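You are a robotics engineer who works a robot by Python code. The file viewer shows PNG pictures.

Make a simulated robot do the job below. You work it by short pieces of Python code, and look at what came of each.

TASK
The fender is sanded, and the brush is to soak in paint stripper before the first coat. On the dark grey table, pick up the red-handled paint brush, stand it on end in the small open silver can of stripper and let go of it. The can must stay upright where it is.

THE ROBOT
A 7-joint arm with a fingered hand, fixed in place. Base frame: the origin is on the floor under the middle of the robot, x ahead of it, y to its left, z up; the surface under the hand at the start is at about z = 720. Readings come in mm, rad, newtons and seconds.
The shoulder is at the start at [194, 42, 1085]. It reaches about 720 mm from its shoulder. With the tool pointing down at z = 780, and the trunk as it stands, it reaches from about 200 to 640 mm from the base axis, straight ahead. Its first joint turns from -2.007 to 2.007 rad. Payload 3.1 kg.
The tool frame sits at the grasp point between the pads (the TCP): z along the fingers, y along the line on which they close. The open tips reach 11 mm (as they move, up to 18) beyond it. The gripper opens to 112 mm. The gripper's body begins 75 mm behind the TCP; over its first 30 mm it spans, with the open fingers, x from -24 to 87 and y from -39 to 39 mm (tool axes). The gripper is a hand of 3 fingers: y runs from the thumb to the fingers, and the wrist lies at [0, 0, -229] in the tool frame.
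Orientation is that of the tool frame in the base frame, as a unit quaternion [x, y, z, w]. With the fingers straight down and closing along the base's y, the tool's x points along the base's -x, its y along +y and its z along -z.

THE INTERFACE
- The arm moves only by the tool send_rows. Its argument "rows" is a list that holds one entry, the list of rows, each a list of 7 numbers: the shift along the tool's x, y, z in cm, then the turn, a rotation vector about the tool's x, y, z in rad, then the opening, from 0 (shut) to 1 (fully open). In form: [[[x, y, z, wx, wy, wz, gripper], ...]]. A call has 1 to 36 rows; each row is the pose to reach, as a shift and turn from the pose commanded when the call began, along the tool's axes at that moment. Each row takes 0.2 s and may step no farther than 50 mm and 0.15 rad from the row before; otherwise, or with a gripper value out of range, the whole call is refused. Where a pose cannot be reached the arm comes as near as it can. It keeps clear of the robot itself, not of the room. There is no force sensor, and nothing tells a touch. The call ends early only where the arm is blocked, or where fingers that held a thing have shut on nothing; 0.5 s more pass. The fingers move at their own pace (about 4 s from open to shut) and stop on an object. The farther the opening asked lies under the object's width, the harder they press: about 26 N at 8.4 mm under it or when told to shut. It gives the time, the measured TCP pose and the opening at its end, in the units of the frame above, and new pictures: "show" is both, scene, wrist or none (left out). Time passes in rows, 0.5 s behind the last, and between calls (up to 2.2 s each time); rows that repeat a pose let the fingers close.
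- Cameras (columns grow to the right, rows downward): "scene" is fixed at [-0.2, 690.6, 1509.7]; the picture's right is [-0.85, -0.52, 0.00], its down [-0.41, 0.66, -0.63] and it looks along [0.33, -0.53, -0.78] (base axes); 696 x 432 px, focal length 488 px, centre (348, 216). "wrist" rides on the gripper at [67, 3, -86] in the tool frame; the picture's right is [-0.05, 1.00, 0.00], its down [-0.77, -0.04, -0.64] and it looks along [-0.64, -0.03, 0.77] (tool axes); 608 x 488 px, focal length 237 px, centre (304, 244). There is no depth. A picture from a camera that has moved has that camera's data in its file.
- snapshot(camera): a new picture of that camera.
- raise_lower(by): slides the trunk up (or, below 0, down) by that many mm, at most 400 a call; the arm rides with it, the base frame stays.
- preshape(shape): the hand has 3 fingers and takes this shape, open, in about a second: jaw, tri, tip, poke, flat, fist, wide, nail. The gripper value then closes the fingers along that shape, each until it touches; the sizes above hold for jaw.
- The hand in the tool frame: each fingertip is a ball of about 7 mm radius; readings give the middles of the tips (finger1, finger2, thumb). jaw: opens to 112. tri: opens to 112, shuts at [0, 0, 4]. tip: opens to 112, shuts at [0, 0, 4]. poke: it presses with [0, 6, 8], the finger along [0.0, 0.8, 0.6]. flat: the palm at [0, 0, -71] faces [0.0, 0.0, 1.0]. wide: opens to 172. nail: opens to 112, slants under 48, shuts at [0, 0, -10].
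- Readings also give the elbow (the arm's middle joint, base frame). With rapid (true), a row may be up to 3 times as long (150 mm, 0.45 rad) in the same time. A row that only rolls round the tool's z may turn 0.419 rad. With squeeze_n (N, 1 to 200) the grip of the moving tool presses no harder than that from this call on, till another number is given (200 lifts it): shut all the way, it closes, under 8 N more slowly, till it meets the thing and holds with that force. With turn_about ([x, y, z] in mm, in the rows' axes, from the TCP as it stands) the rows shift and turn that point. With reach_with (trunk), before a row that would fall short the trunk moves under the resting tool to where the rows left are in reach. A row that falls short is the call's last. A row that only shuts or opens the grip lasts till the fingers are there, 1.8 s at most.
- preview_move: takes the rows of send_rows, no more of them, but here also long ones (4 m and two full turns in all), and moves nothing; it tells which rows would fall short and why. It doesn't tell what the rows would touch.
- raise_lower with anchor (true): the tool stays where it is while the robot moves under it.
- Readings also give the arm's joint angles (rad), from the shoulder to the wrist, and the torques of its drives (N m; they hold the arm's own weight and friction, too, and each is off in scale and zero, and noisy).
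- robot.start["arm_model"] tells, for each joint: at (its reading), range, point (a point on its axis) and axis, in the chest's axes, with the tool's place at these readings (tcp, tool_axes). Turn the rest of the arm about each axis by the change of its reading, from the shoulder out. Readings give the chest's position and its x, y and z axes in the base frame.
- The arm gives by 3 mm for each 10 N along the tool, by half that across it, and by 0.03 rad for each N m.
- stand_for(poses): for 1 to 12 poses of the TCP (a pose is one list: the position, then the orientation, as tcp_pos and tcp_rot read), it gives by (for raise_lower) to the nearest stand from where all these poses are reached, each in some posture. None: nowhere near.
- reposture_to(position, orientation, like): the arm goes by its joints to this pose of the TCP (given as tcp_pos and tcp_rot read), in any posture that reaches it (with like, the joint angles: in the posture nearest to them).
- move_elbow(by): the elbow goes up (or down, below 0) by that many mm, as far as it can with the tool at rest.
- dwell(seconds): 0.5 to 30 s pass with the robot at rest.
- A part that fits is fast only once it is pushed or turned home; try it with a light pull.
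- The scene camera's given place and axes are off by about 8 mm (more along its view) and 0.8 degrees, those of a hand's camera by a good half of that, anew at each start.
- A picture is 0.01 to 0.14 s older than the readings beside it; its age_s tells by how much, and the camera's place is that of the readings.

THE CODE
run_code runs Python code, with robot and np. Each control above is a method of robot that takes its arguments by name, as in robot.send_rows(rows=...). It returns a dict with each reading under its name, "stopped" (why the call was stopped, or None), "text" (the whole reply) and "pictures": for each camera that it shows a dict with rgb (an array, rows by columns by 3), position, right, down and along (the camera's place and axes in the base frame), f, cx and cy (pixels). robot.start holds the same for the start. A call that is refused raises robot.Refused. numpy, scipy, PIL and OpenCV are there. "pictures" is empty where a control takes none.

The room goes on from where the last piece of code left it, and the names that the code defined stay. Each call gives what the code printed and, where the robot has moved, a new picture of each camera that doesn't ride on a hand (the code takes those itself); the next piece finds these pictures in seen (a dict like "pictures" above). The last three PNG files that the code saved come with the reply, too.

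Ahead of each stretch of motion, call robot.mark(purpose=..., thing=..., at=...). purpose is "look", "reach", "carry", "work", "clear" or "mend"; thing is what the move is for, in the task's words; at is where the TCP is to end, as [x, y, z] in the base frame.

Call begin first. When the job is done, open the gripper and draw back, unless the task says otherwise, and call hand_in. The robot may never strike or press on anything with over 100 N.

Request:
begin()

```text
The code runs in /workdir/runs/start0.
t: 0.0
tcp_pos: [402.8, 308.4, 1053.0]
tcp_rot: [0.0, 1.0, -0.001, -0.001]
grip_width: 112.0
shape: jaw
fingertips: [[10.2, 62.1, 4.9], [-10.6, 61.4, 5.6], [0.3, -63.1, 3.6]]
joint angles: [-0.298, -0.602, 0.33, 1.531, 0.0, 1.281, -0.67]
joint torques: [-0.89, 0.24, -6.65, -3.5, 0.04, 0.03, 0.23]
elbow: [261.5, 126.5, 1318.0]
trunk travel left (down, up): [-682.0, 308.0]
chest position: [1.2, 3.3, 1104.8]
chest axes: [[1.0, 0.0002, -0.0012], [-0.0002, 1.0, -0.0025], [0.0012, 0.0025, 1.0]]
at 0 s; pictures: scene
```

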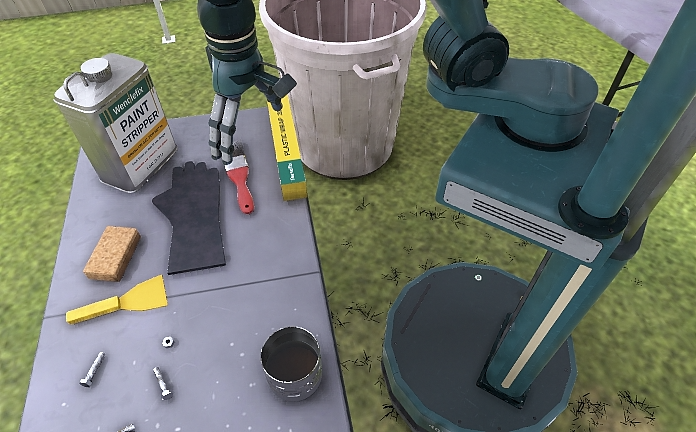

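```python
from PIL import Image
import numpy as np
print({k:v for k,v in robot.start.items() if k not in('pictures','text')})
s=robot.snapshot(camera='scene'); w=robot.snapshot(camera='wrist')
S=s['pictures']['scene']; W=w['pictures']['wrist']
for P in (S,W): print({k:v for k,v in P.items() if k!='rgb'})
def save(P,name,box=None,k=2):
    im=Image.fromarray(P['rgb'])
    if box: im=im.crop(box)
    im.resize((im.width*k,im.height*k),Image.BICUBIC).save(name)
save(S,'s.png');save(W,'w.png')
```

```text
{'stopped': None, 't': 0.0, 'tcp_pos': [402.8, 308.4, 1053.0], 'tcp_rot': [0.0, 1.0, -0.001, -0.001], 'grip_width': 112.0, 'shape': 'jaw', 'fingertips': [[10.2, 62.1, 4.9], [-10.6, 61.4, 5.6], [0.3, -63.1, 3.6]], 'joint angles': [-0.298, -0.602, 0.33, 1.531, 0.0, 1.281, -0.67], 'joint torques': [-0.89, 0.24, -6.65, -3.5, 0.04, 0.03, 0.23], 'elbow': [261.5, 126.5, 1318.0], 'trunk travel left (down, up)': [-682.0, 308.0], 'chest position': [1.2, 3.3, 1104.8], 'chest axes': [[1.0, 0.0002, -0.0012], [-0.0002, 1.0, -0.0025], [0.0012, 0.0025, 1.0]], 'arm_model': {'at': [-0.29897, -0.60161, 0.32917, 1.53048, 0.0007, 1.28072, -0.67073], 'range': [[-1.95477, 1.95477], [-2.35619, 2.35619], [-0.31416, 2.70526], [0.03491, 2.56563], [-2.86234, 2.86234], [-2.00713, 2.00713], [-3.00197, 3.00197]], 'point': [[58.8, -2.5, -99.8], [192.4, 38.6, -19.6], [192.4, 38.5, 0.4], [259.1, 122.4, 212.8], [308.3, 184.5, 224.3], [400.3, 300.6, 180.8], [400.4, 300.9, 110.8]], 'axis': [[0.0012, 0.0025, -1.0], [0.0012, 0.0025, -1.0], [-0.7837, 0.6211, 0.0006], [-0.7837, 0.6211, 0.0006], [0.5958, 0.752, -0.2822], [-0.7836, 0.6213, 0.0012], [0.0015, 0.0038, -1.0]], 'slides': [False, False, False, False, False, False, False], 'tcp': [400.7, 301.5, -48.0], 'tool_axes': [[-1.0, -0.0003, -0.0015], [-0.0003, 1.0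, 0.0038], [0.0015, 0.0038, -1.0]]}}
{'position': array([-2.0000e-01,  6.9060e+02,  1.5097e+03]), 'right': array([-0.8514, -0.5245,  0.    ]), 'down': array([-0.4088,  0.6635, -0.6266]), 'along': array([ 0.3287, -0.5335, -0.7793]), 'f': 487.9, 'cx': 348.0, 'cy': 216.0, 'age_s': 0.107}
{'position': array([ 337.6,  311. , 1139.7]), 'right': array([ 4.730e-02,  9.988e-01, -5.000e-04]), 'down': array([ 0.7715, -0.0362,  0.6352]), 'along': array([ 0.6345, -0.0304, -0.7724]), 'f': 237.3, 'cx': 304.0, 'cy': 244.0, 'age_s': 0.11}
at 0 s; pictures: s.png, w.png
```

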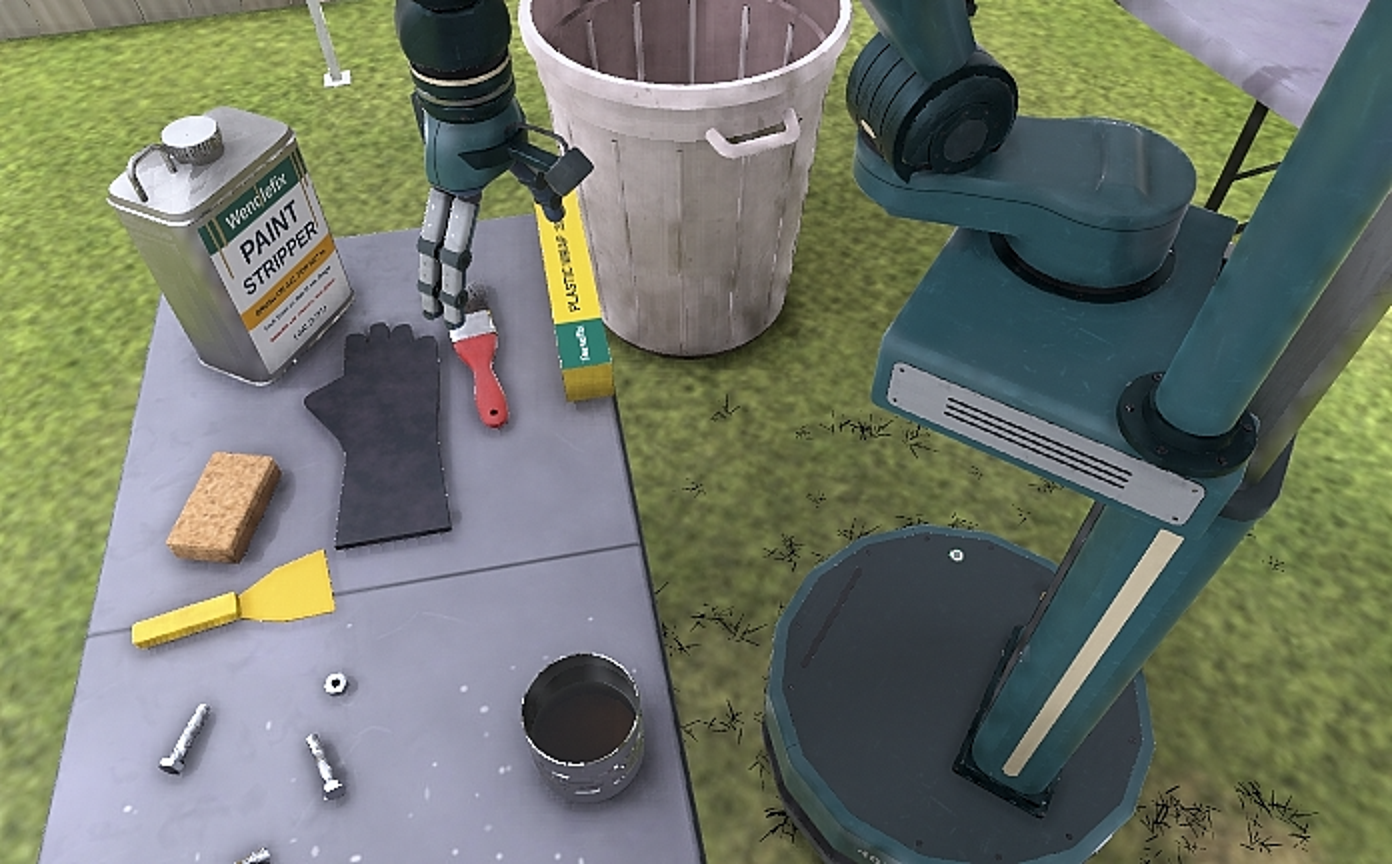

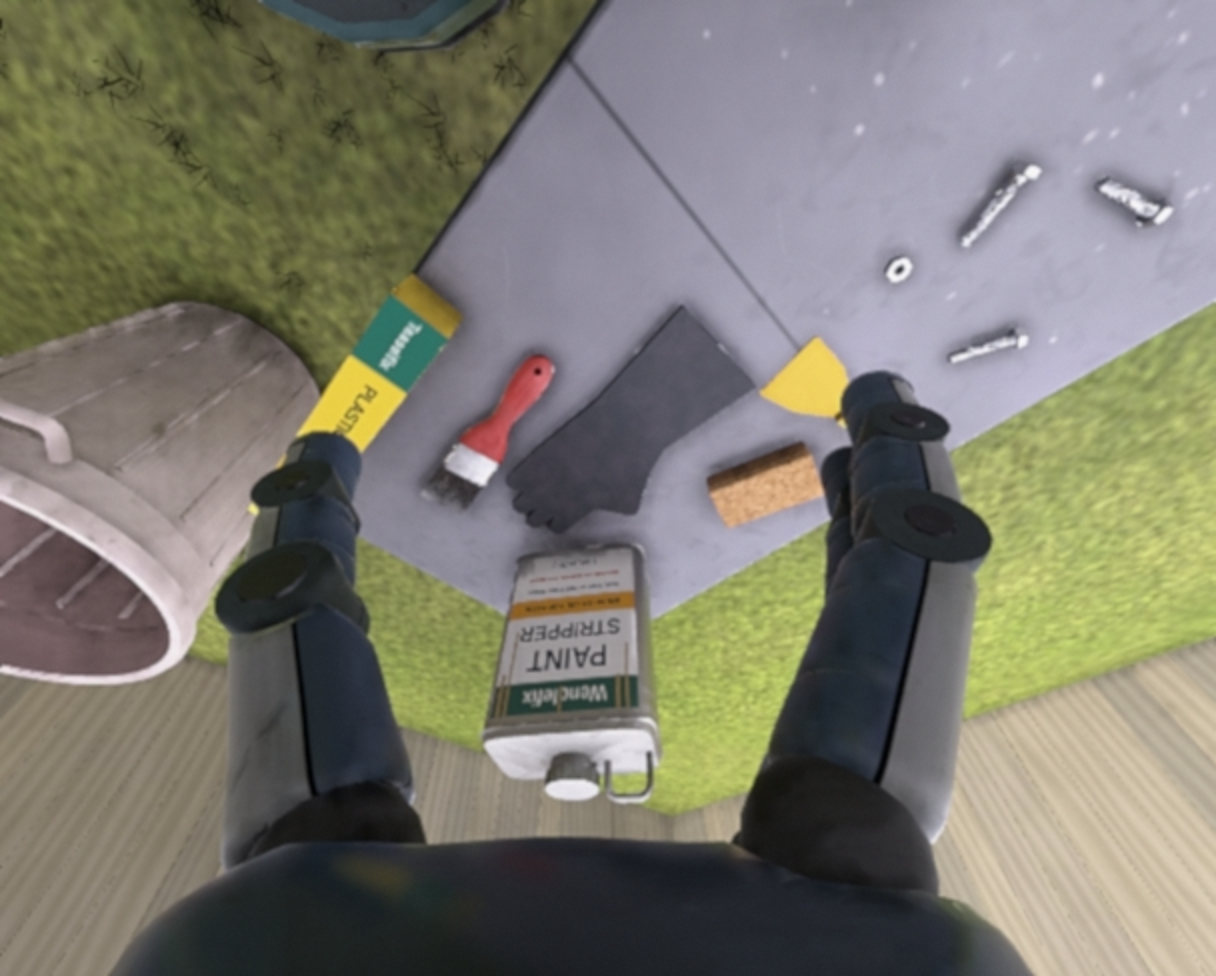

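```python
def ray(P,u,v):
    d=P['along']+P['right']*(u-P['cx'])/P['f']+P['down']*(v-P['cy'])/P['f']
    return np.array(P['position'],float),d/np.linalg.norm(d)
def onz(P,u,v,z):
    o,d=ray(P,u,v); return o+d*(z-o[2])/d[2]
def proj(P,p):
    q=np.array(p)-P['position']; z=q@P['along']
    return np.array([P['cx']+P['f']*(q@P['right'])/z,P['cy']+P['f']*(q@P['down'])/z])
def tri(*obs):
    A=np.zeros((3,3));b=np.zeros(3)
    rs=[ray(*o) for o in obs]
    for o,d in rs:
        M=np.eye(3)-np.outer(d,d);A+=M;b+=M@o
    p=np.linalg.solve(A,b)
    return p.round(1),[round(float(np.linalg.norm(np.cross(p-o,d))),1) for o,d in rs]
print('hole',tri((S,246.7,206.2),(W,269,185.5)))
print('nut',tri((S,168,342),(W,449.5,134.7)))
print('glove c',tri((S,225.5,264.5),(W,341,153)))
print('glove c2',tri((S,168,274),(W,378,193)))
print('seam',tri((S,319,272.5),(W,285.5,30)))
print('scraper',tri((S,162.5,275.3),(W,380.7,197)))
save(S,'s1.png',(200,125,290,225),10);save(S,'s2.png',(245,315,340,412),10);save(W,'w1.png',(195,165,295,265),10)
```

```text
hole (array([540.6, 231.4, 705.1]), [1.6, 1.6])
nut (array([457.8, 548.7, 713.5]), [3.2, 3.2])
glove c (array([483.5, 369.5, 703.3]), [2.8, 2.8])
glove c2 (array([561.8, 446.1, 709.4]), [4.2, 4.2])
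seam (array([316. , 285.9, 698.9]), [0.4, 0.4])
scraper (array([571. , 453.2, 707.6]), [5.1, 5.1])
at 0 s; pictures: s1.png, s2.png, w1.png
```

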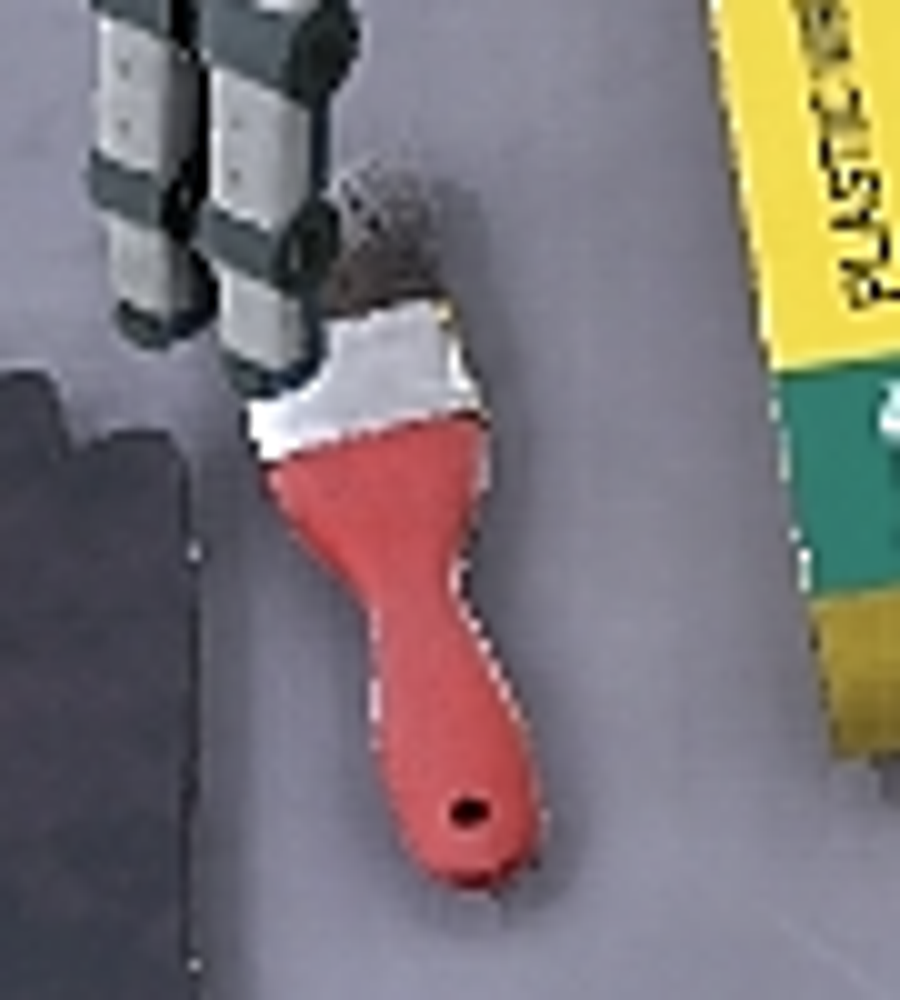

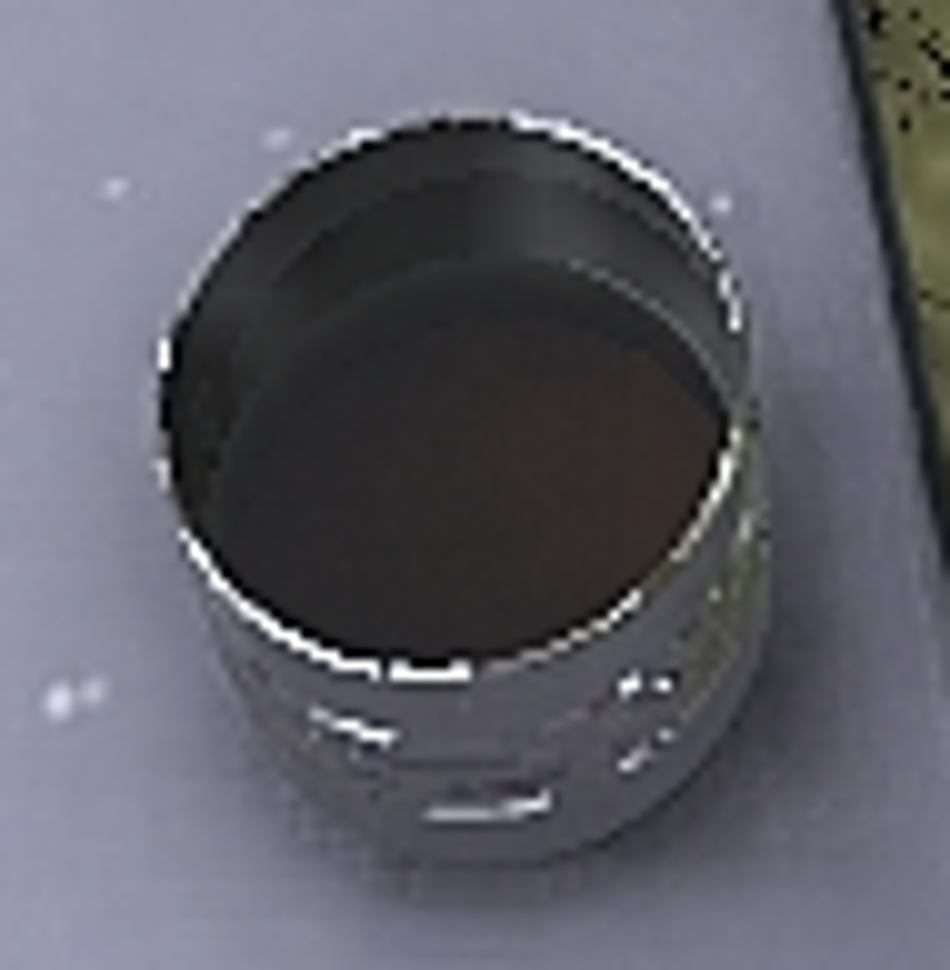

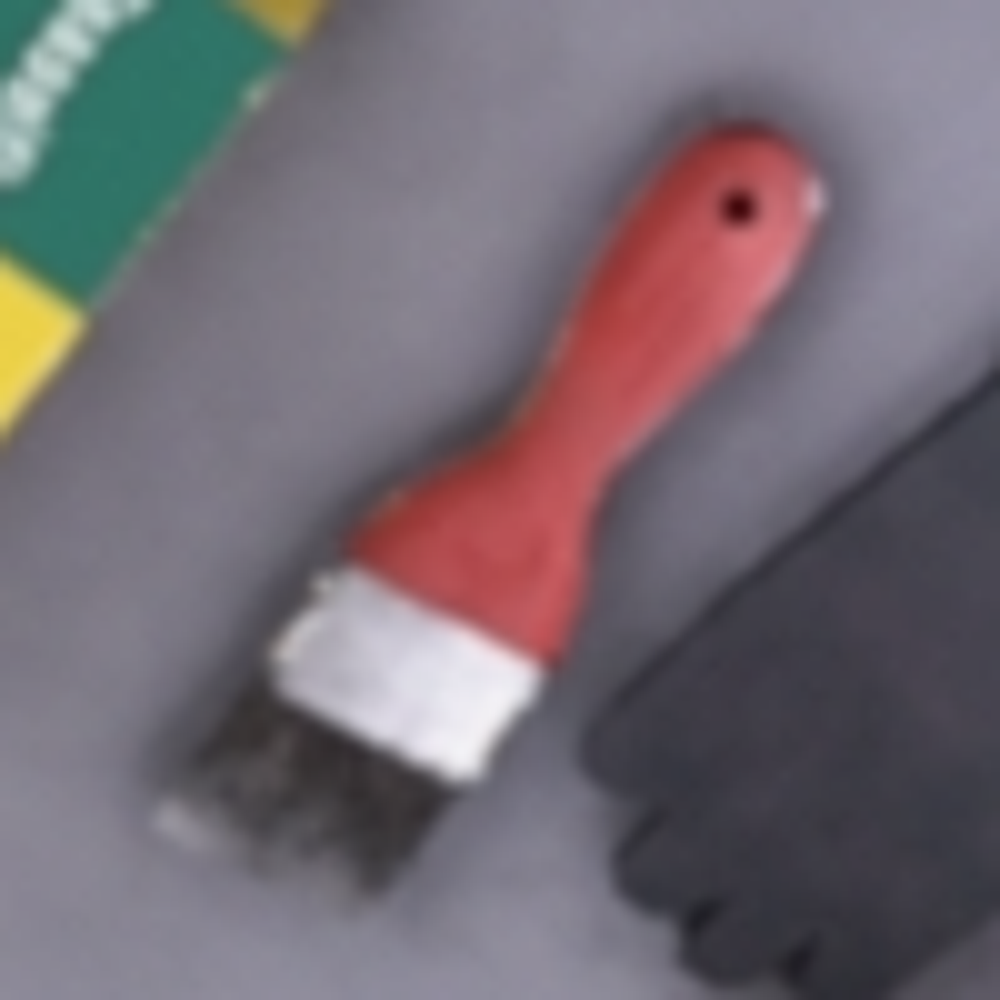

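```python
from scipy.spatial.transform import Rotation as Ro
from PIL import ImageDraw
r0=robot.start
def tips(r):
    R=Ro.from_quat(r['tcp_rot']);return [np.array(r['tcp_pos'])+R.apply(t) for t in r['fingertips']]
def overlay(P,pts,name,box=None,k=2,rad=3):
    im=Image.fromarray(P['rgb'])
    if box is None: box=(0,0,im.width,im.height)
    im=im.crop(box);im=im.resize((im.width*k,im.height*k),Image.BICUBIC)
    d=ImageDraw.Draw(im)
    for p in pts:
        u,v=(proj(P,p)-np.array(box[:2]))*k
        d.ellipse([u-rad,v-rad,u+rad,v+rad],outline=(0,255,0),width=2)
    im.save(name)
for t in tips(r0): print(t,proj(S,t),proj(W,t))
overlay(S,tips(r0)+[np.array(r0['tcp_pos'])+[0,0,z] for z in (0,75,116,159,229)],'a.png',(180,0,310,180),6)
overlay(W,tips(r0),'b.png')
for z in (705,720,730):
  print(z)
  for n,(a,b) in dict(hole=((246.8,206.1),(268.9,185.6)),end=((248.3,213.5),(272,177.5)),f1=((226.3,171.3),(249.8,232)),f2=((248,166),(229.5,221.3)),f3=((244.5,155),(222,233))).items():
    print(n,onz(S,*a,z).round(),onz(W,*b,z).round())
  print('tip',onz(W,210.5,247,z).round(),onz(W,232,255.5,z).round())
rim=np.array([(160,400),(165,350),(250,205),(360,135),(470,115),(560,128),(660,185),(735,310),(745,380),(725,470),(630,603),(430,672),(300,650),(200,555)])/10+[245,315]
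bot=np.array([(480,868),(600,842),(700,770),(380,848),(755,690)])/10+[245,315]
def circ(p):
    A=np.c_[2*p[:,:2],np.ones(len(p))];s=np.linalg.lstsq(A,(p[:,:2]**2).sum(1),rcond=None)[0]
    return s[:2].round(1),np.sqrt(s[2]+s[0]**2+s[1]**2).round(1)
for z in (780,800,820,840): print(z,circ(np.array([onz(S,*q,z) for q in rim])))
for z in (705,720): print(z,circ(np.array([onz(S,*q,z) for q in bot])))
```

```text
[ 392.59009622  370.49009622 1047.99621981] [224.84150178 154.12491541] [445.73319532 202.94326949]
[ 413.38865602  369.78865602 1047.25602269] [213.60362845 148.6307287 ] [429.69999773 239.20656899]
[ 402.49292681  245.29292681 1049.52681415] [274.81045942 100.98958925] [172.51390206 233.83147766]
705
hole [539. 231. 705.] [542. 232. 705.]
end [523. 245. 705.] [526. 240. 705.]
f1 [645. 174. 705.] [654. 172. 705.]
f2 [613. 135. 705.] [622. 133. 705.]
f3 [643. 111. 705.] [653. 108. 705.]
tip [693.  70. 705.] [723. 114. 705.]
720
hole [529. 239. 720.] [535. 235. 720.]
end [513. 253. 720.] [520. 243. 720.]
f1 [633. 184. 720.] [643. 177. 720.]
f2 [602. 145. 720.] [613. 139. 720.]
f3 [631. 121. 720.] [643. 115. 720.]
tip [681.  78. 720.] [710. 121. 720.]
730
hole [522. 245. 730.] [531. 236. 730.]
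end [507. 259. 730.] [515. 244. 730.]
f1 [625. 190. 730.] [635. 180. 730.]
f2 [594. 152. 730.] [606. 144. 730.]
f3 [623. 129. 730.] [635. 120. 730.]
tip [673.  83. 730.] [701. 126. 730.]
780 (array([239.9, 473.5]), np.float64(45.7))
800 (array([233.4, 479.4]), np.float64(44.5))
820 (array([226.8, 485.4]), np.float64(43.2))
840 (array([220.2, 491.3]), np.float64(42.0))
705 (array([237. , 475.2]), np.float64(47.0))
720 (array([232.6, 479.2]), np.float64(46.1))
at 0 s; pictures: a.png, b.png
```

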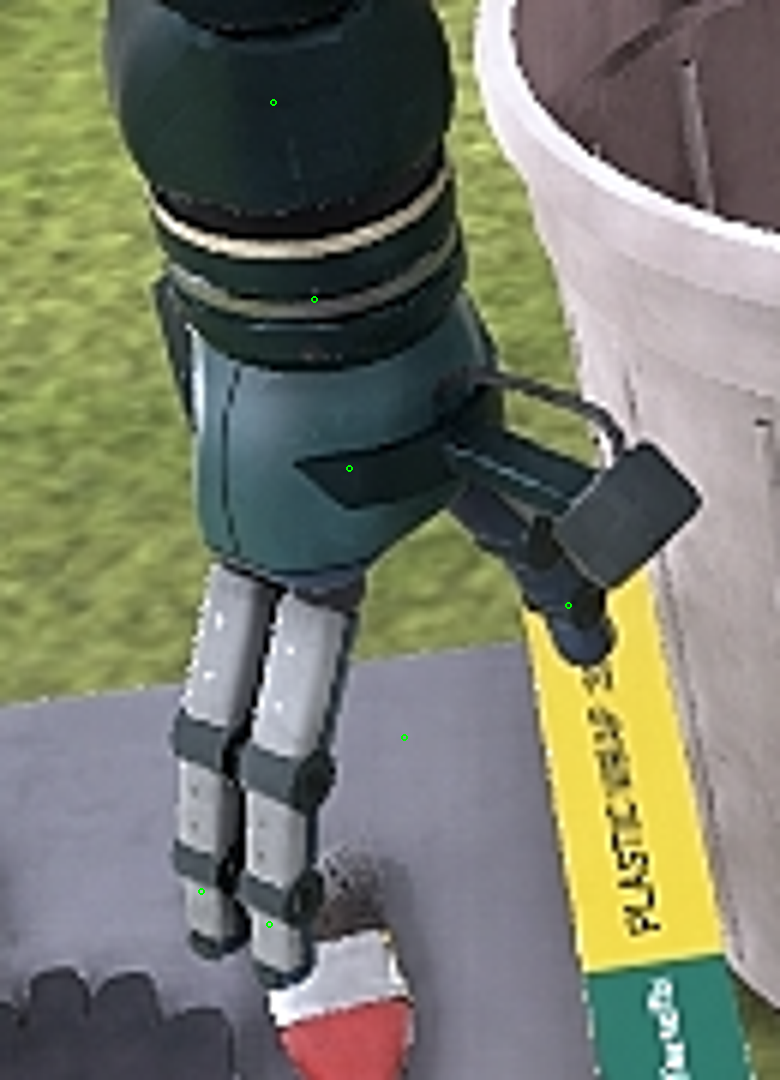

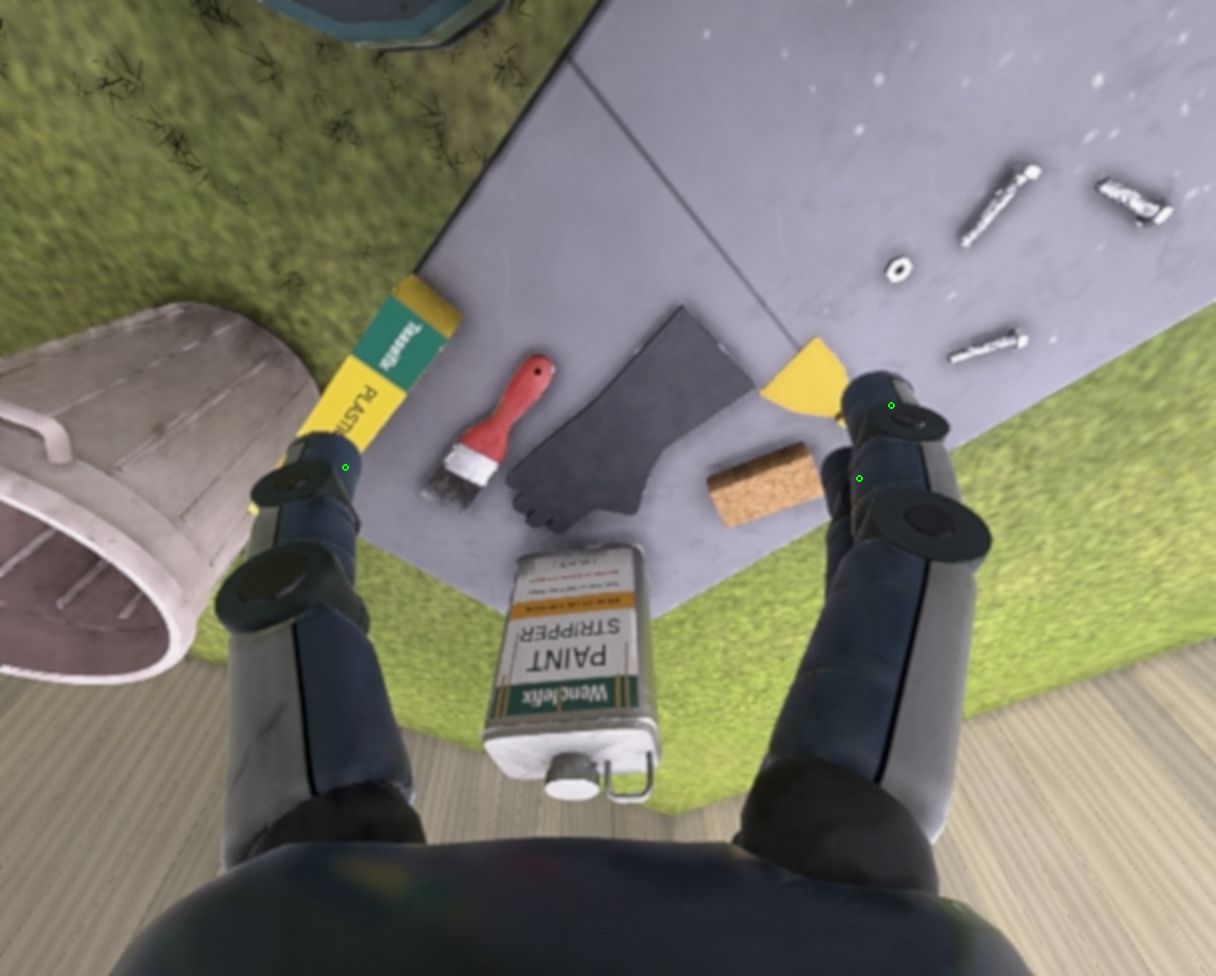

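```python
def avg(cam,n=6):
    ps=[robot.snapshot(camera=cam)['pictures'][cam] for i in range(n)]
    P=dict(ps[-1]);P['rgb']=np.mean([p['rgb'] for p in ps],0).round().astype(np.uint8);return P
save(S,'a.png',(40,230,340,432),5);save(W,'b.png',(270,0,608,230),4)
```

```text
at 0 s; pictures: a.png, b.png
```

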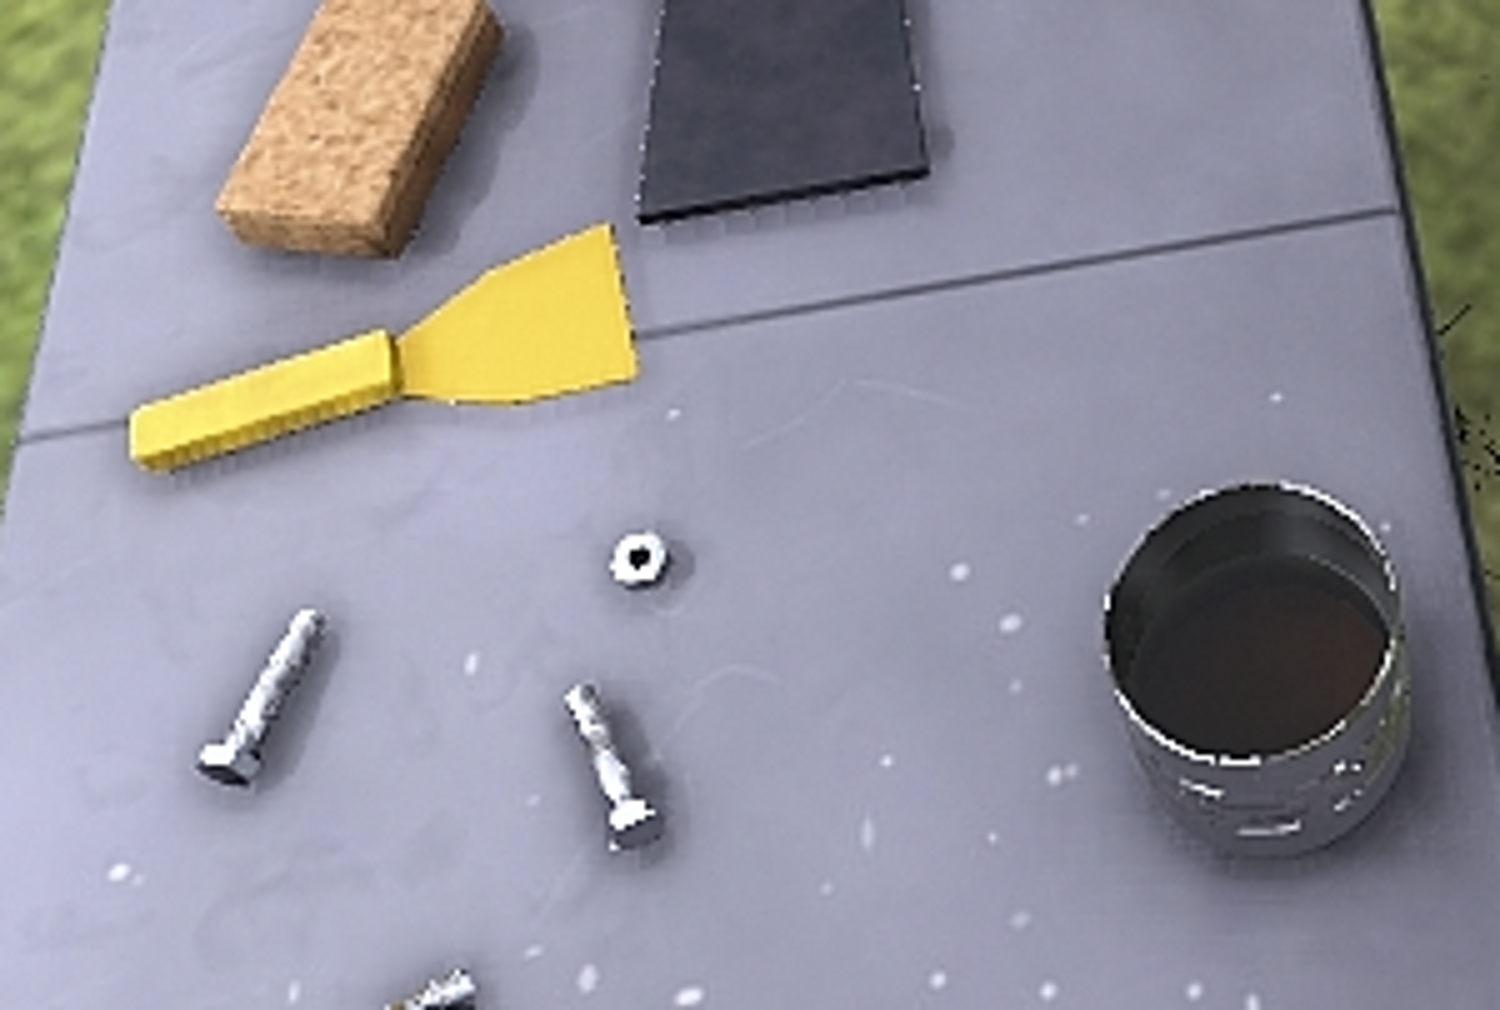

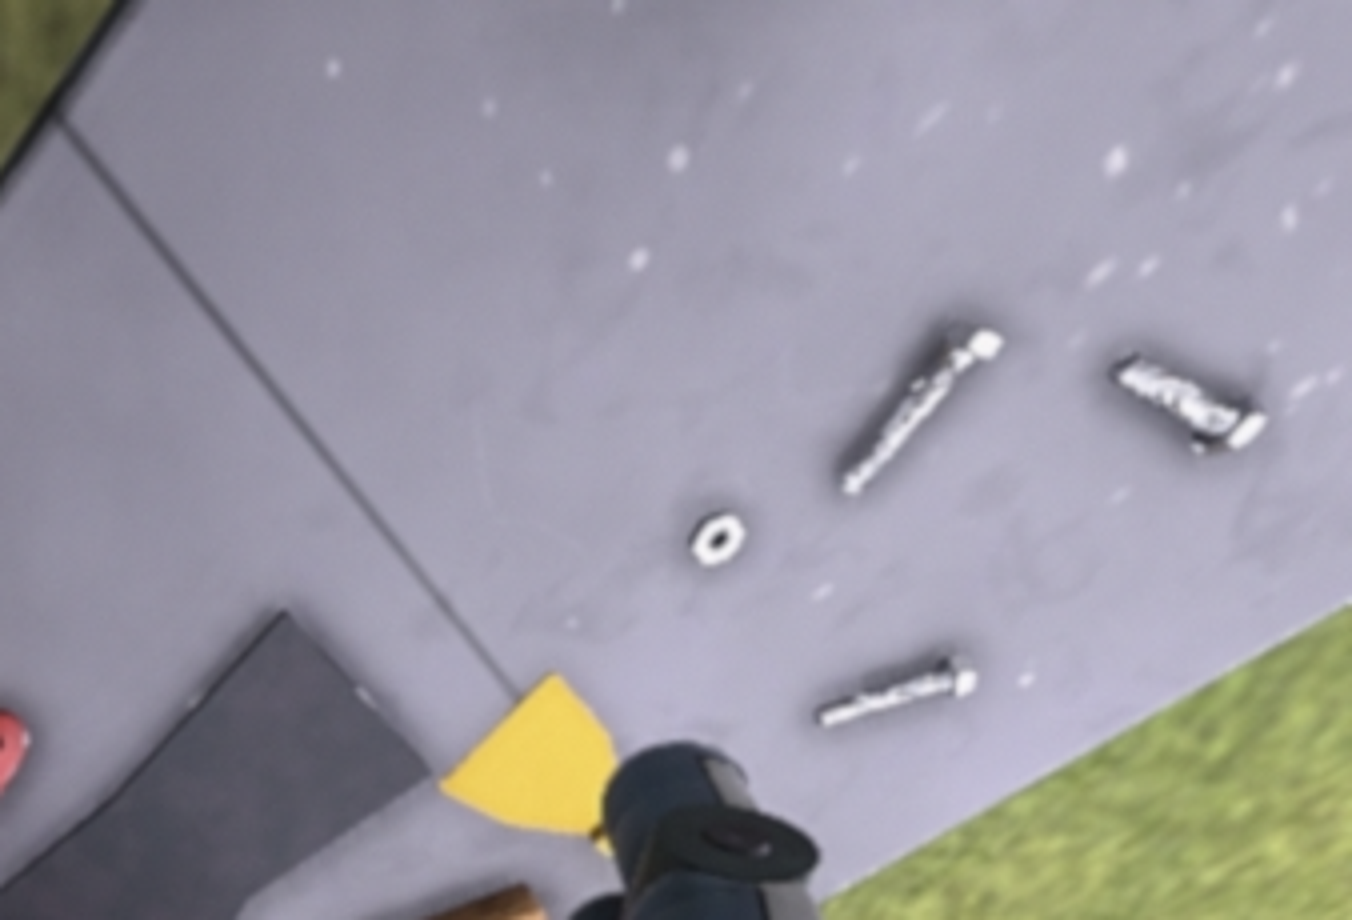

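```python
from scipy.optimize import least_squares
sp=[((1276,397),(333,68)),((1163,494),(489,107)),((1082,519),(546,179)),((960,572),(639,259)),((1010,623),(678,158)),((887,761),(851,165)),((868,831),(931,118)),((673,413),(572,623)),((472,663),(822,592)),((119,872),(1026,679)),((689,995),(1116,160)),((588,978),(1101,271)),((294,990),(1119,494))]
for a,b in sp:
    a=np.array(a)/5+[40,230];b=np.array(b)/4+[270,0]
    print(tri((S,*a),(W,*b)), ((proj(W,onz(S,*a,703))-[270,0])*4).round(), (b-[270,0])*4)
```

```text
(array([307.5, 377.4, 703.4]), [0.7, 0.7]) [330.  65.] [333.  68.]
(array([319.4, 430.6, 704.5]), [1.0, 1.0]) [483. 103.] [489. 107.]
(array([338.6, 453.7, 704.7]), [1.7, 1.7]) [539. 171.] [546. 179.]
(array([362.4, 492.1, 705.7]), [2.1, 2.1]) [630. 250.] [639. 259.]
(array([335.1, 497.5, 706.2]), [1.7, 1.7]) [668. 152.] [678. 158.]
(array([339.2, 556.7, 707.9]), [2.4, 2.4]) [836. 158.] [851. 165.]
(array([328.3, 577.6, 709.4]), [2.2, 2.2]) [911. 115.] [931. 118.]
(array([493.1, 499.3, 706. ]), [3.3, 3.3]) [566. 610.] [572. 623.]
(array([483.4, 604.8, 708. ]), [3.7, 3.7]) [812. 577.] [822. 592.]
(array([526.5, 713.5, 710.4]), [4.1, 4.1]) [1012.  664.] [1026.  679.]
(array([342. , 645.4, 710.1]), [2.5, 2.5]) [1093.  155.] [1116.  160.]
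(array([372.9, 658.2, 710.2]), [2.9, 2.9]) [1080.  263.] [1101.  271.]
(array([448.6, 708.8, 710.9]), [3.3, 3.3]) [1099.  483.] [1119.  494.]
at 0 s; pictures: none, as the robot has not moved
```

```python
def corr(P,x):
    M=np.c_[P['right'],P['down'],P['along']]
    U,_,Vt=np.linalg.svd(M);M=U@Vt
    Q=dict(P);Q['position']=np.array(P['position'])+M@x[:3]
    M=M@Ro.from_rotvec(x[3:6]).as_matrix();Q['right'],Q['down'],Q['along']=M.T;return Q
spots=[(np.array(a)/5+[40,230],np.array(b)/4+[270,0]) for a,b in sp]
free=[((246.8,206.1),(268.9,185.6)),((226.3,171.3),(249.8,232)),((248,166),(229.5,221.3)),((162,274.6),(380.2,197)),((167.6,305.4),(408.5,168))]
T0=tips(r0)
tipS=[(T0[0],(226.8,160.3)),(T0[1],(215.8,155)),(T0[2],(277.2,106.3))]
tipW=[(T0[0],(439,202)),(T0[1],(426.5,238)),(T0[2],(163,233))]
def res(x):
    s=corr(S,x[:6]);w=corr(W,x[6:12]);z=x[12];r=[]
    for a,b in spots: r+=list((proj(w,onz(s,*a,z))-b)/0.4)
    for a,b in free:
        o1,d1=ray(s,*a);o2,d2=ray(w,*b);n=np.cross(d1,d2);r.append((o1-o2)@n/np.linalg.norm(n)/1.5)
    for p,q in tipS: r+=list((proj(s,p)-q)/1.0)
    for p,q in tipW: r+=list((proj(w,p)-q)/2.0)
    r+=list(x[:3]/[5,5,10])+list(x[3:6]/0.009)+list(x[6:9]/[3,3,5])+list(x[9:12]/0.005)+[(z-720)/10]
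    return np.array(r)
f=least_squares(res,np.r_[np.zeros(12),715],x_scale=np.r_[[5]*3,[.01]*3,[5]*3,[.01]*3,5])
X=f.x;print(X.round(4),f.cost,np.sqrt(np.diag(np.linalg.inv(f.jac.T@f.jac))).round(4));print(f.fun.round(1))
Sc=corr(S,X[:6]);Wc=corr(W,X[6:12]);ZT=X[12]
for a,b in free: print(tri((Sc,*a),(Wc,*b)))
for z in (780,790,800,810): print(z,circ(np.array([onz(Sc,*q,z) for q in rim])))
print(circ(np.array([onz(Sc,*q,ZT) for q in bot])))
for n,q in dict(end=(780,128),hole=(739,206),wl=(640,190),wr=(785,290),nl=(522,415),nr=(615,472),f1=(345,560),f2=(555,670),t1=(152,822),t2=(370,908),glove=(580,750),glove2=(1000,365),box=(85,325)).items():
    print(n,onz(Wc,*(np.array(q)/10+[195,165]),ZT+9).round(1))
```

```text
[-1.626400e+00 -4.078200e+00  2.500000e+00  5.900000e-03 -3.200000e-03
  2.500000e-03  3.486000e+00  1.785000e-01  1.532300e+00 -8.000000e-04
 -2.100000e-03 -2.500000e-03  7.205745e+02] 7.996964223993208 [3.1497e+00 2.7911e+00 5.7691e+00 3.8000e-03 3.8000e-03 3.3000e-03
 6.6600e-01 6.6360e-01 8.7900e-01 3.3000e-03 3.1000e-03 3.2000e-03
 4.1631e+00]
[-0.3  0.3  0.4  0.5  0.3 -1.   0.2 -0.5  0.4 -0.   0.3 -1.2 -1.3  0.6
 -0.6  0.6  0.6 -0.5  0.3  0.1  0.   0.1  0.  -0.1 -0.4  1.   1.   0.8
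 -0.6 -0.2 -0.4  0.4 -0.1  0.1 -0.3 -0.1  0.3  0.8  0.  -0.8  0.4  0.5
 -0.1 -0.3 -0.8  0.2  0.7 -0.4  0.3  1.2  0.1  0.3 -0.2 -0.4 -0.5  0.1]
(array([529.5, 240.2, 736.7]), [0.7, 0.7])
(array([633.1, 184.6, 735.9]), [0.6, 0.6])
(array([599.1, 150.7, 741.9]), [0.5, 0.5])
(array([568. , 450.4, 724. ]), [0.2, 0.2])
(array([512.5, 492.3, 722.7]), [0.3, 0.3])
780 (array([249.6, 467.4]), np.float64(46.0))
790 (array([246.2, 470.4]), np.float64(45.3))
800 (array([242.9, 473.4]), np.float64(44.7))
810 (array([239.5, 476.4]), np.float64(44.1))
(array([242.2, 473.3]), np.float64(46.1))
end [517.3 248.2 729.6]
hole [532.1 238.6 729.6]
wl [528.1 220.7 729.6]
wr [549.7 244.9 729.6]
nl [574.5 189.4 729.6]
nr [588.4 205.5 729.6]
f1 [607.  145.9 729.6]
f2 [637.1 184.  729.6]
t1 [675.5  84.7 729.6]
t2 [703.7 127.7 729.6]
glove [659.1 185.4 729.6]
glove2 [567.6 284.7 729.6]
box [551.  109.2 729.6]
at 0 s; pictures: none, as the robot has not moved
```

```python
from scipy.spatial.transform import Slerp
am=r0['arm_model']
def fk(q,chest=np.array(r0['chest position']),axes=np.array(r0['chest axes']).T,full=False):
    R=np.eye(3);t=np.zeros(3);pts=[]
    for i in range(7):
        a=np.array(am['axis'][i]);a=a/np.linalg.norm(a);p=np.array(am['point'][i])
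        pts.append(chest+axes@(R@p+t))
        Ri=Ro.from_rotvec(a*(q[i]-am['at'][i])).as_matrix()
        t=R@(p-Ri@p)+t;R=R@Ri
    P=chest+axes@(R@np.array(am['tcp'])+t);O=Ro.from_matrix(axes@R@np.array(am['tool_axes']).T)
    return (P,O,pts) if full else (P,O)
lo,hi=np.array(am['range']).T
def ik(P,O,q0,**kw):
    def r(q):
        p,o=fk(q,**kw);return np.r_[p-P,300*(o*O.inv()).as_rotvec(),1.0*(q-q0)]
    f=least_squares(r,np.clip(q0,lo+1e-3,hi-1e-3),bounds=(lo,hi));return f.x,np.linalg.norm(f.fun[:6])
def ori(az,pitch):
    # az: azimuth the fingers lean towards; pitch 0 = straight down, 90 = level
    return Ro.from_euler('z',az,degrees=True)*Ro.from_euler('y',180-pitch,degrees=True)
def torows(cur,poses):
    p0,o0=cur
    return [[*(o0.inv().apply(p-p0)/10).tolist(),*(o0.inv()*o).as_rotvec().tolist(),float(g)] for p,o,g in poses]
def ease(n): 
    t=np.arange(1,n+1)/n;return 0.5-0.5*np.cos(np.pi*t)
def line(a,b,g0,g1,n):
    sl=Slerp([0,1],Ro.concatenate([a[1],b[1]]))
    return [(a[0]+(b[0]-a[0])*s,sl(s),g0+(g1-g0)*min(1,s*1.3)) for s in ease(n)]
cur=(np.array(r0['tcp_pos']),Ro.from_quat(r0['tcp_rot']))
G=np.array([576,202,734.]);OG=ori(-39.3,8)
pre=(G-OG.apply([0,0,65]),OG)
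ps=line(cur,pre,1,0.5,13)
print(robot.preview_move(rows=[torows(cur,ps+[(G,OG,0.5)])])['text'])
q0=np.array(r0['joint angles'])
qg,e=ik(G,OG,q0);print(qg.round(2),e)
for az in (30,50,70,90,110):
    for seed in ([-0.6,-1.0,1.0,1.9,0,-1.3,0],):
        q,e=ik(np.array([243,473,868.]),ori(az,82),np.array(seed,float));print(az,q.round(2),round(e,1),[p.round() for p in fk(q,full=True)[2][2:6]])
```

```text
every row is in reach
fingertips at the last pose, as now bent (base frame): [[608.0, 254.0, 730.0], [623.0, 241.0, 733.0], [537.0, 151.0, 732.0]]
[-0.19 -0.31  1.37  1.1  -0.22  0.63 -0.2 ] 0.008045342775752588
30 [-1.19 -0.66  1.33  1.95  1.31 -1.47 -1.43] 0.0 [array([ 112.,  131., 1105.]), array([  47.,  358., 1129.]), array([  41.,  380., 1053.]), array([ 47., 360., 900.])]
50 [-0.93 -0.88  1.35  2.14  0.93 -1.64 -1.29] 0.0 [array([ 143.,  113., 1105.]), array([  87.,  343., 1125.]), array([  85.,  350., 1045.]), array([ 97., 299., 900.])]
70 [-0.56 -1.07  1.35  2.16  0.42 -1.77 -1.42] 0.0 [array([ 178.,   75., 1105.]), array([ 162.,  312., 1123.]), array([ 162.,  316., 1043.]), array([166., 260., 900.])]
90 [-0.21 -1.15  1.33  2.02 -0.21 -1.64 -1.61] 0.0 [array([ 197.,   29., 1105.]), array([ 246.,  261., 1129.]), array([ 250.,  278., 1051.]), array([243., 246., 900.])]
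110 [-0.05 -1.07  1.34  1.76 -0.8  -1.4  -1.54] 0.0 [array([ 200.,    8., 1105.]), array([ 302.,  221., 1125.]), array([ 318.,  254., 1054.]), array([321., 260., 900.])]
at 0 s; pictures: scene
```

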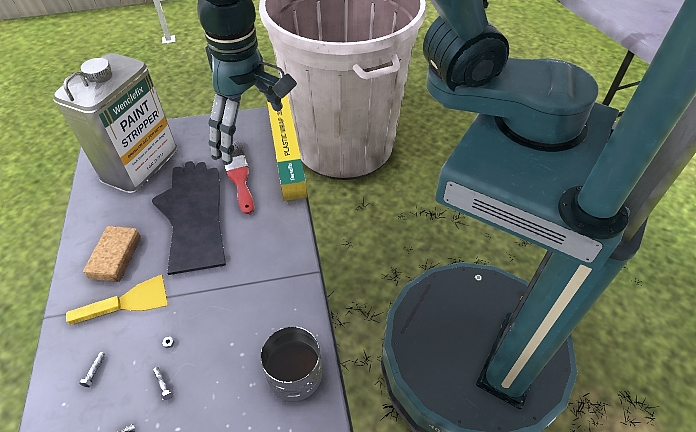

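```python
for az in (70,80,90,100,110,120,130,140):
    for seed in ([-0.3,-1.0,1.3,1.9,-0.8,-1.3,1.5],[-0.3,-1.0,1.3,1.9,2.0,1.3,-1.5]):
        q,e=ik(np.array([243,473,868.]),ori(az-180,-82),np.array(seed,float));print(az,q.round(2),round(e,1),[p.round() for p in fk(q,full=True)[2][2:6]])
for az in (100,120,140):
    OP=ori(az-180,-82)
    path=line((G,OG),(G+[0,0,90],OG),0,0,4)+line((G+[0,0,90],OG),(np.array([243,473,980.]),OP),0,0,16)+line((np.array([243,473,980.]),OP),(np.array([243,473,868.]),OP),0,0,3)
    q=qg.copy();print(az)
    for i,(p,o,g) in enumerate(path):
        q,e=ik(p,o,q)
        if i%2==0:print(q.round(2),round(e,1))
    print(robot.preview_move(rows=[torows(cur,[(*pre,.5),(G,OG,0.5)]+path)])['text'])
```

```text
70 [-0.45 -1.22  1.34  2.11  0.45 -1.71  1.71] 0.0 [array([ 186.,   61., 1105.]), array([ 162.,  297., 1126.]), array([ 161.,  307., 1047.]), array([166., 260., 900.])]
70 [-1.42  0.46  1.4   2.29  2.86  1.96 -1.72] 0.0 [array([  81.,  139., 1105.]), array([ 217.,  334., 1111.]), array([ 212.,  326., 1032.]), array([166., 260., 900.])]
80 [-0.37 -1.13  1.34  2.12  0.11 -1.74  1.6 ] 0.0 [array([ 190.,   52., 1105.]), array([ 206.,  288., 1126.]), array([ 207.,  297., 1047.]), array([204., 250., 900.])]
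80 [-0.95 -0.18  1.4   2.28  2.86  1.95 -1.72] 0.0 [array([ 141.,  115., 1105.]), array([ 241.,  330., 1112.]), array([ 237.,  322., 1032.]), array([204., 250., 900.])]
90 [-0.29 -1.05  1.33  2.07 -0.23 -1.68  1.51] 0.0 [array([ 194.,   40., 1105.]), array([ 249.,  271., 1128.]), array([ 252.,  284., 1049.]), array([243., 246., 900.])]
90 [-0.4  -0.89  1.34  2.12  2.86  1.73 -1.66] 0.0 [array([ 188.,   56., 1105.]), array([ 254.,  284., 1126.]), array([ 256.,  292., 1047.]), array([243., 246., 900.])]
100 [-0.22 -0.98  1.33  1.97 -0.54 -1.56  1.49] 0.0 [array([ 197.,   31., 1105.]), array([ 283.,  251., 1129.]), array([ 291.,  272., 1053.]), array([282., 250., 900.])]
100 [-0.24 -0.95  1.33  1.98  2.59  1.57 -1.66] 0.0 [array([ 196.,   34., 1105.]), array([ 284.,  254., 1129.]), array([ 292.,  273., 1052.]), array([282., 250., 900.])]
110 [-0.18 -0.91  1.33  1.83 -0.83 -1.45  1.55] 0.0 [array([ 198.,   26., 1105.]), array([ 308.,  235., 1128.]), array([ 322.,  263., 1054.]), array([321., 260., 900.])]
110 [-0.19 -0.89  1.33  1.84  2.31  1.45 -1.59] 0.0 [array([ 197.,   28., 1105.]), array([ 308.,  237., 1128.]), array([ 323.,  264., 1054.]), array([320., 260., 900.])]
120 [-0.18 -0.82  1.36  1.67 -1.11 -1.38  1.68] 0.0 [array([ 197.,   26., 1105.]), array([ 325.,  227., 1122.]), array([ 347.,  262., 1053.]), array([356., 277., 900.])]
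120 [-0.19 -0.81  1.36  1.67  2.03  1.38 -1.47] 0.0 [array([ 197.,   27., 1105.]), array([ 325.,  227., 1122.]), array([ 347.,  262., 1053.]), array([356., 277., 900.])]
130 [-0.22 -0.73  1.41  1.47 -1.37 -1.37  1.83] 0.0 [array([ 196.,   31., 1105.]), array([ 335.,  225., 1110.]), array([ 365.,  266., 1049.]), array([389., 299., 900.])]
130 [-0.23 -0.72  1.41  1.47  1.78  1.37 -1.31] 0.0 [array([ 196.,   32., 1105.]), array([ 335.,  225., 1110.]), array([ 365.,  267., 1049.]), array([389., 299., 900.])]
140 [-0.3  -0.61  1.48  1.23 -1.6  -1.43  2.  ] 0.0 [array([ 194.,   42., 1105.]), array([ 340.,  229., 1093.]), array([ 377.,  277., 1040.]), array([417., 327., 900.])]
140 [-0.3  -0.61  1.48  1.23  1.54  1.43 -1.14] 0.0 [array([ 194.,   42., 1105.]), array([ 340.,  229., 1093.]), array([ 377.,  277., 1040.]), array([417., 327., 900.])]
100
[-0.18 -0.32  1.32  1.14 -0.22  0.63 -0.2 ] 0.0
[-0.15 -0.36  1.11  1.28 -0.2   0.71 -0.22] 0.0
[-0.15 -0.37  1.06  1.3  -0.17  0.74 -0.24] 0.0
[-0.12 -0.41  0.99  1.4   0.    0.72 -0.3 ] 0.0
[-0.06 -0.52  0.87  1.55  0.34  0.69 -0.44] 0.0
[ 0.05 -0.7   0.78  1.72  0.85  0.66 -0.68] 0.0
[ 0.19 -0.97  0.75  1.87  1.48  0.71 -1.01] 0.0
[ 0.26 -1.23  0.78  1.97  2.05  0.87 -1.3 ] 0.0
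[ 0.25 -1.4   0.85  2.01  2.43  1.08 -1.42] 0.0
[ 0.22 -1.48  0.9   2.    2.62  1.2  -1.45] 0.0
[ 0.21 -1.48  1.01  1.95  2.65  1.27 -1.49] 0.0
[ 0.15 -1.42  1.35  1.74  2.66  1.38 -1.54] 0.0
every row is in reach
fingertips at the last pose, as now bent (base frame): [[303.0, 488.0, 880.0], [303.0, 485.0, 860.0], [180.0, 463.0, 870.0]]
120
[-0.18 -0.32  1.32  1.14 -0.22  0.63 -0.2 ] 0.0
[-0.15 -0.36  1.11  1.28 -0.2   0.71 -0.22] 0.0
[-0.15 -0.37  1.06  1.3  -0.17  0.74 -0.24] 0.0
[-0.13 -0.4   1.    1.36 -0.    0.76 -0.32] 0.0
[-0.09 -0.47  0.92  1.46  0.3   0.8  -0.47] 0.0
[-0.04 -0.57  0.84  1.58  0.69  0.85 -0.65] 0.0
[-0.   -0.7   0.81  1.72  1.13  0.91 -0.86] 0.0
[ 0.   -0.82  0.83  1.83  1.55  1.03 -1.08] 0.0
[-0.03 -0.92  0.89  1.89  1.85  1.17 -1.23] 0.0
[-0.06 -0.97  0.93  1.9   2.01  1.27 -1.29] 0.0
[-0.08 -0.96  1.04  1.85  2.04  1.31 -1.35] 0.0
[-0.13 -0.9   1.37  1.63  2.05  1.36 -1.44] 0.0
every row is in reach
fingertips at the last pose, as now bent (base frame): [[293.0, 507.0, 880.0], [295.0, 505.0, 860.0], [186.0, 442.0, 870.0]]
140
[-0.18 -0.32  1.32  1.14 -0.22  0.63 -0.2 ] 0.0
[-0.15 -0.36  1.11  1.28 -0.2   0.71 -0.22] 0.0
[-0.15 -0.37  1.06  1.3  -0.17  0.74 -0.24] 0.0
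[-0.14 -0.39  1.02  1.32 -0.01  0.8  -0.34] 0.0
[-0.13 -0.43  0.96  1.36  0.25  0.9  -0.49] 0.0
[-0.12 -0.48  0.92  1.41  0.56  1.03 -0.63] 0.0
[-0.13 -0.53  0.92  1.47  0.88  1.15 -0.75] 0.0
[-0.17 -0.59  0.96  1.52  1.17  1.26 -0.88] 0.0
[-0.22 -0.64  1.02  1.55  1.4   1.35 -0.98] 0.0
[-0.25 -0.66  1.05  1.55  1.53  1.42 -1.03] 0.0
[-0.27 -0.65  1.16  1.5   1.54  1.43 -1.08] 0.0
[-0.34 -0.56  1.47  1.26  1.54  1.43 -1.15] 0.0
every row is in reach
fingertips at the last pose, as now bent (base frame): [[278.0, 522.0, 880.0], [280.0, 520.0, 860.0], [199.0, 425.0, 870.0]]
at 0 s; pictures: scene
```

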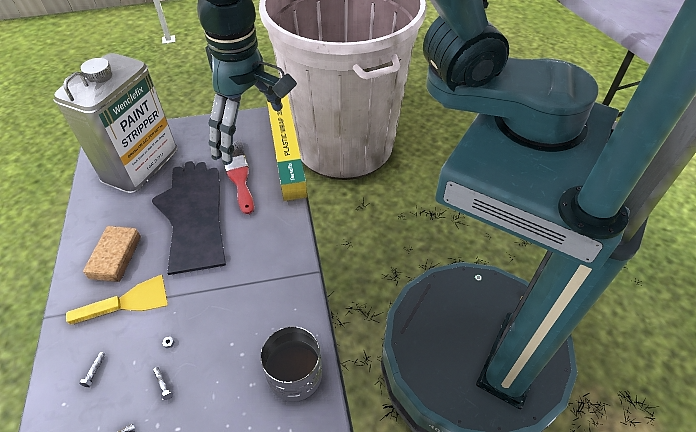

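```python
robot.mark(purpose='reach',thing='red-handled paint brush',at=G.tolist())
cmd=cur
def go(poses,**kw):
    global cmd,r
    r=robot.send_rows(rows=[torows(cmd,poses)],show='both',**kw)
    cmd=(poses[-1][0],poses[-1][1]);print(r['text'])
    print('err',(np.array(r['tcp_pos'])-cmd[0]).round(1),(Ro.from_quat(r['tcp_rot'])*cmd[1].inv()).as_rotvec().round(3))
    return r
r1=go(line(cur,pre,1,0.5,13))
W1=robot.snapshot(camera='wrist')['pictures']['wrist'];S1=robot.snapshot(camera='scene')['pictures']['scene']
overlay(corr(W1,X[6:12]),tips(r1)+[np.array([529.5,240.2,736.7]),np.array([576,202,729.])],'b.png')
overlay(corr(S1,X[:6]),tips(r1),'a.png',(180,60,320,230),6)
```

```text
t: 3.7
tcp_pos: [571.2, 205.4, 801.4]
tcp_rot: [0.334, 0.94, -0.021, 0.067]
grip_width: 55.8
shape: jaw
fingertips: [[9.9, 33.0, 4.1], [-10.0, 34.3, 3.9], [0.0, -36.0, 3.7]]
joint angles: [-0.199, -0.316, 1.098, 1.349, -0.211, 0.648, -0.206]
joint torques: [-0.48, 0.02, -9.83, -2.71, -0.07, -0.07, 0.26]
elbow: [395.6, 139.6, 1181.4]
joints allow a turn about the tool's z of: [3.316, -2.793]
trunk travel left (down, up): [-682.0, 308.0]
chest position: [2.2, 2.0, 1104.9]
chest axes: [[1.0, 0.0, -0.002], [0.0, 1.0, -0.0022], [0.002, 0.0022, 1.0]]
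err [ 2.2 -2.3  3. ] [ 0.004 -0.004  0.003]
at 4 s; pictures: scene, b.png, a.png
```

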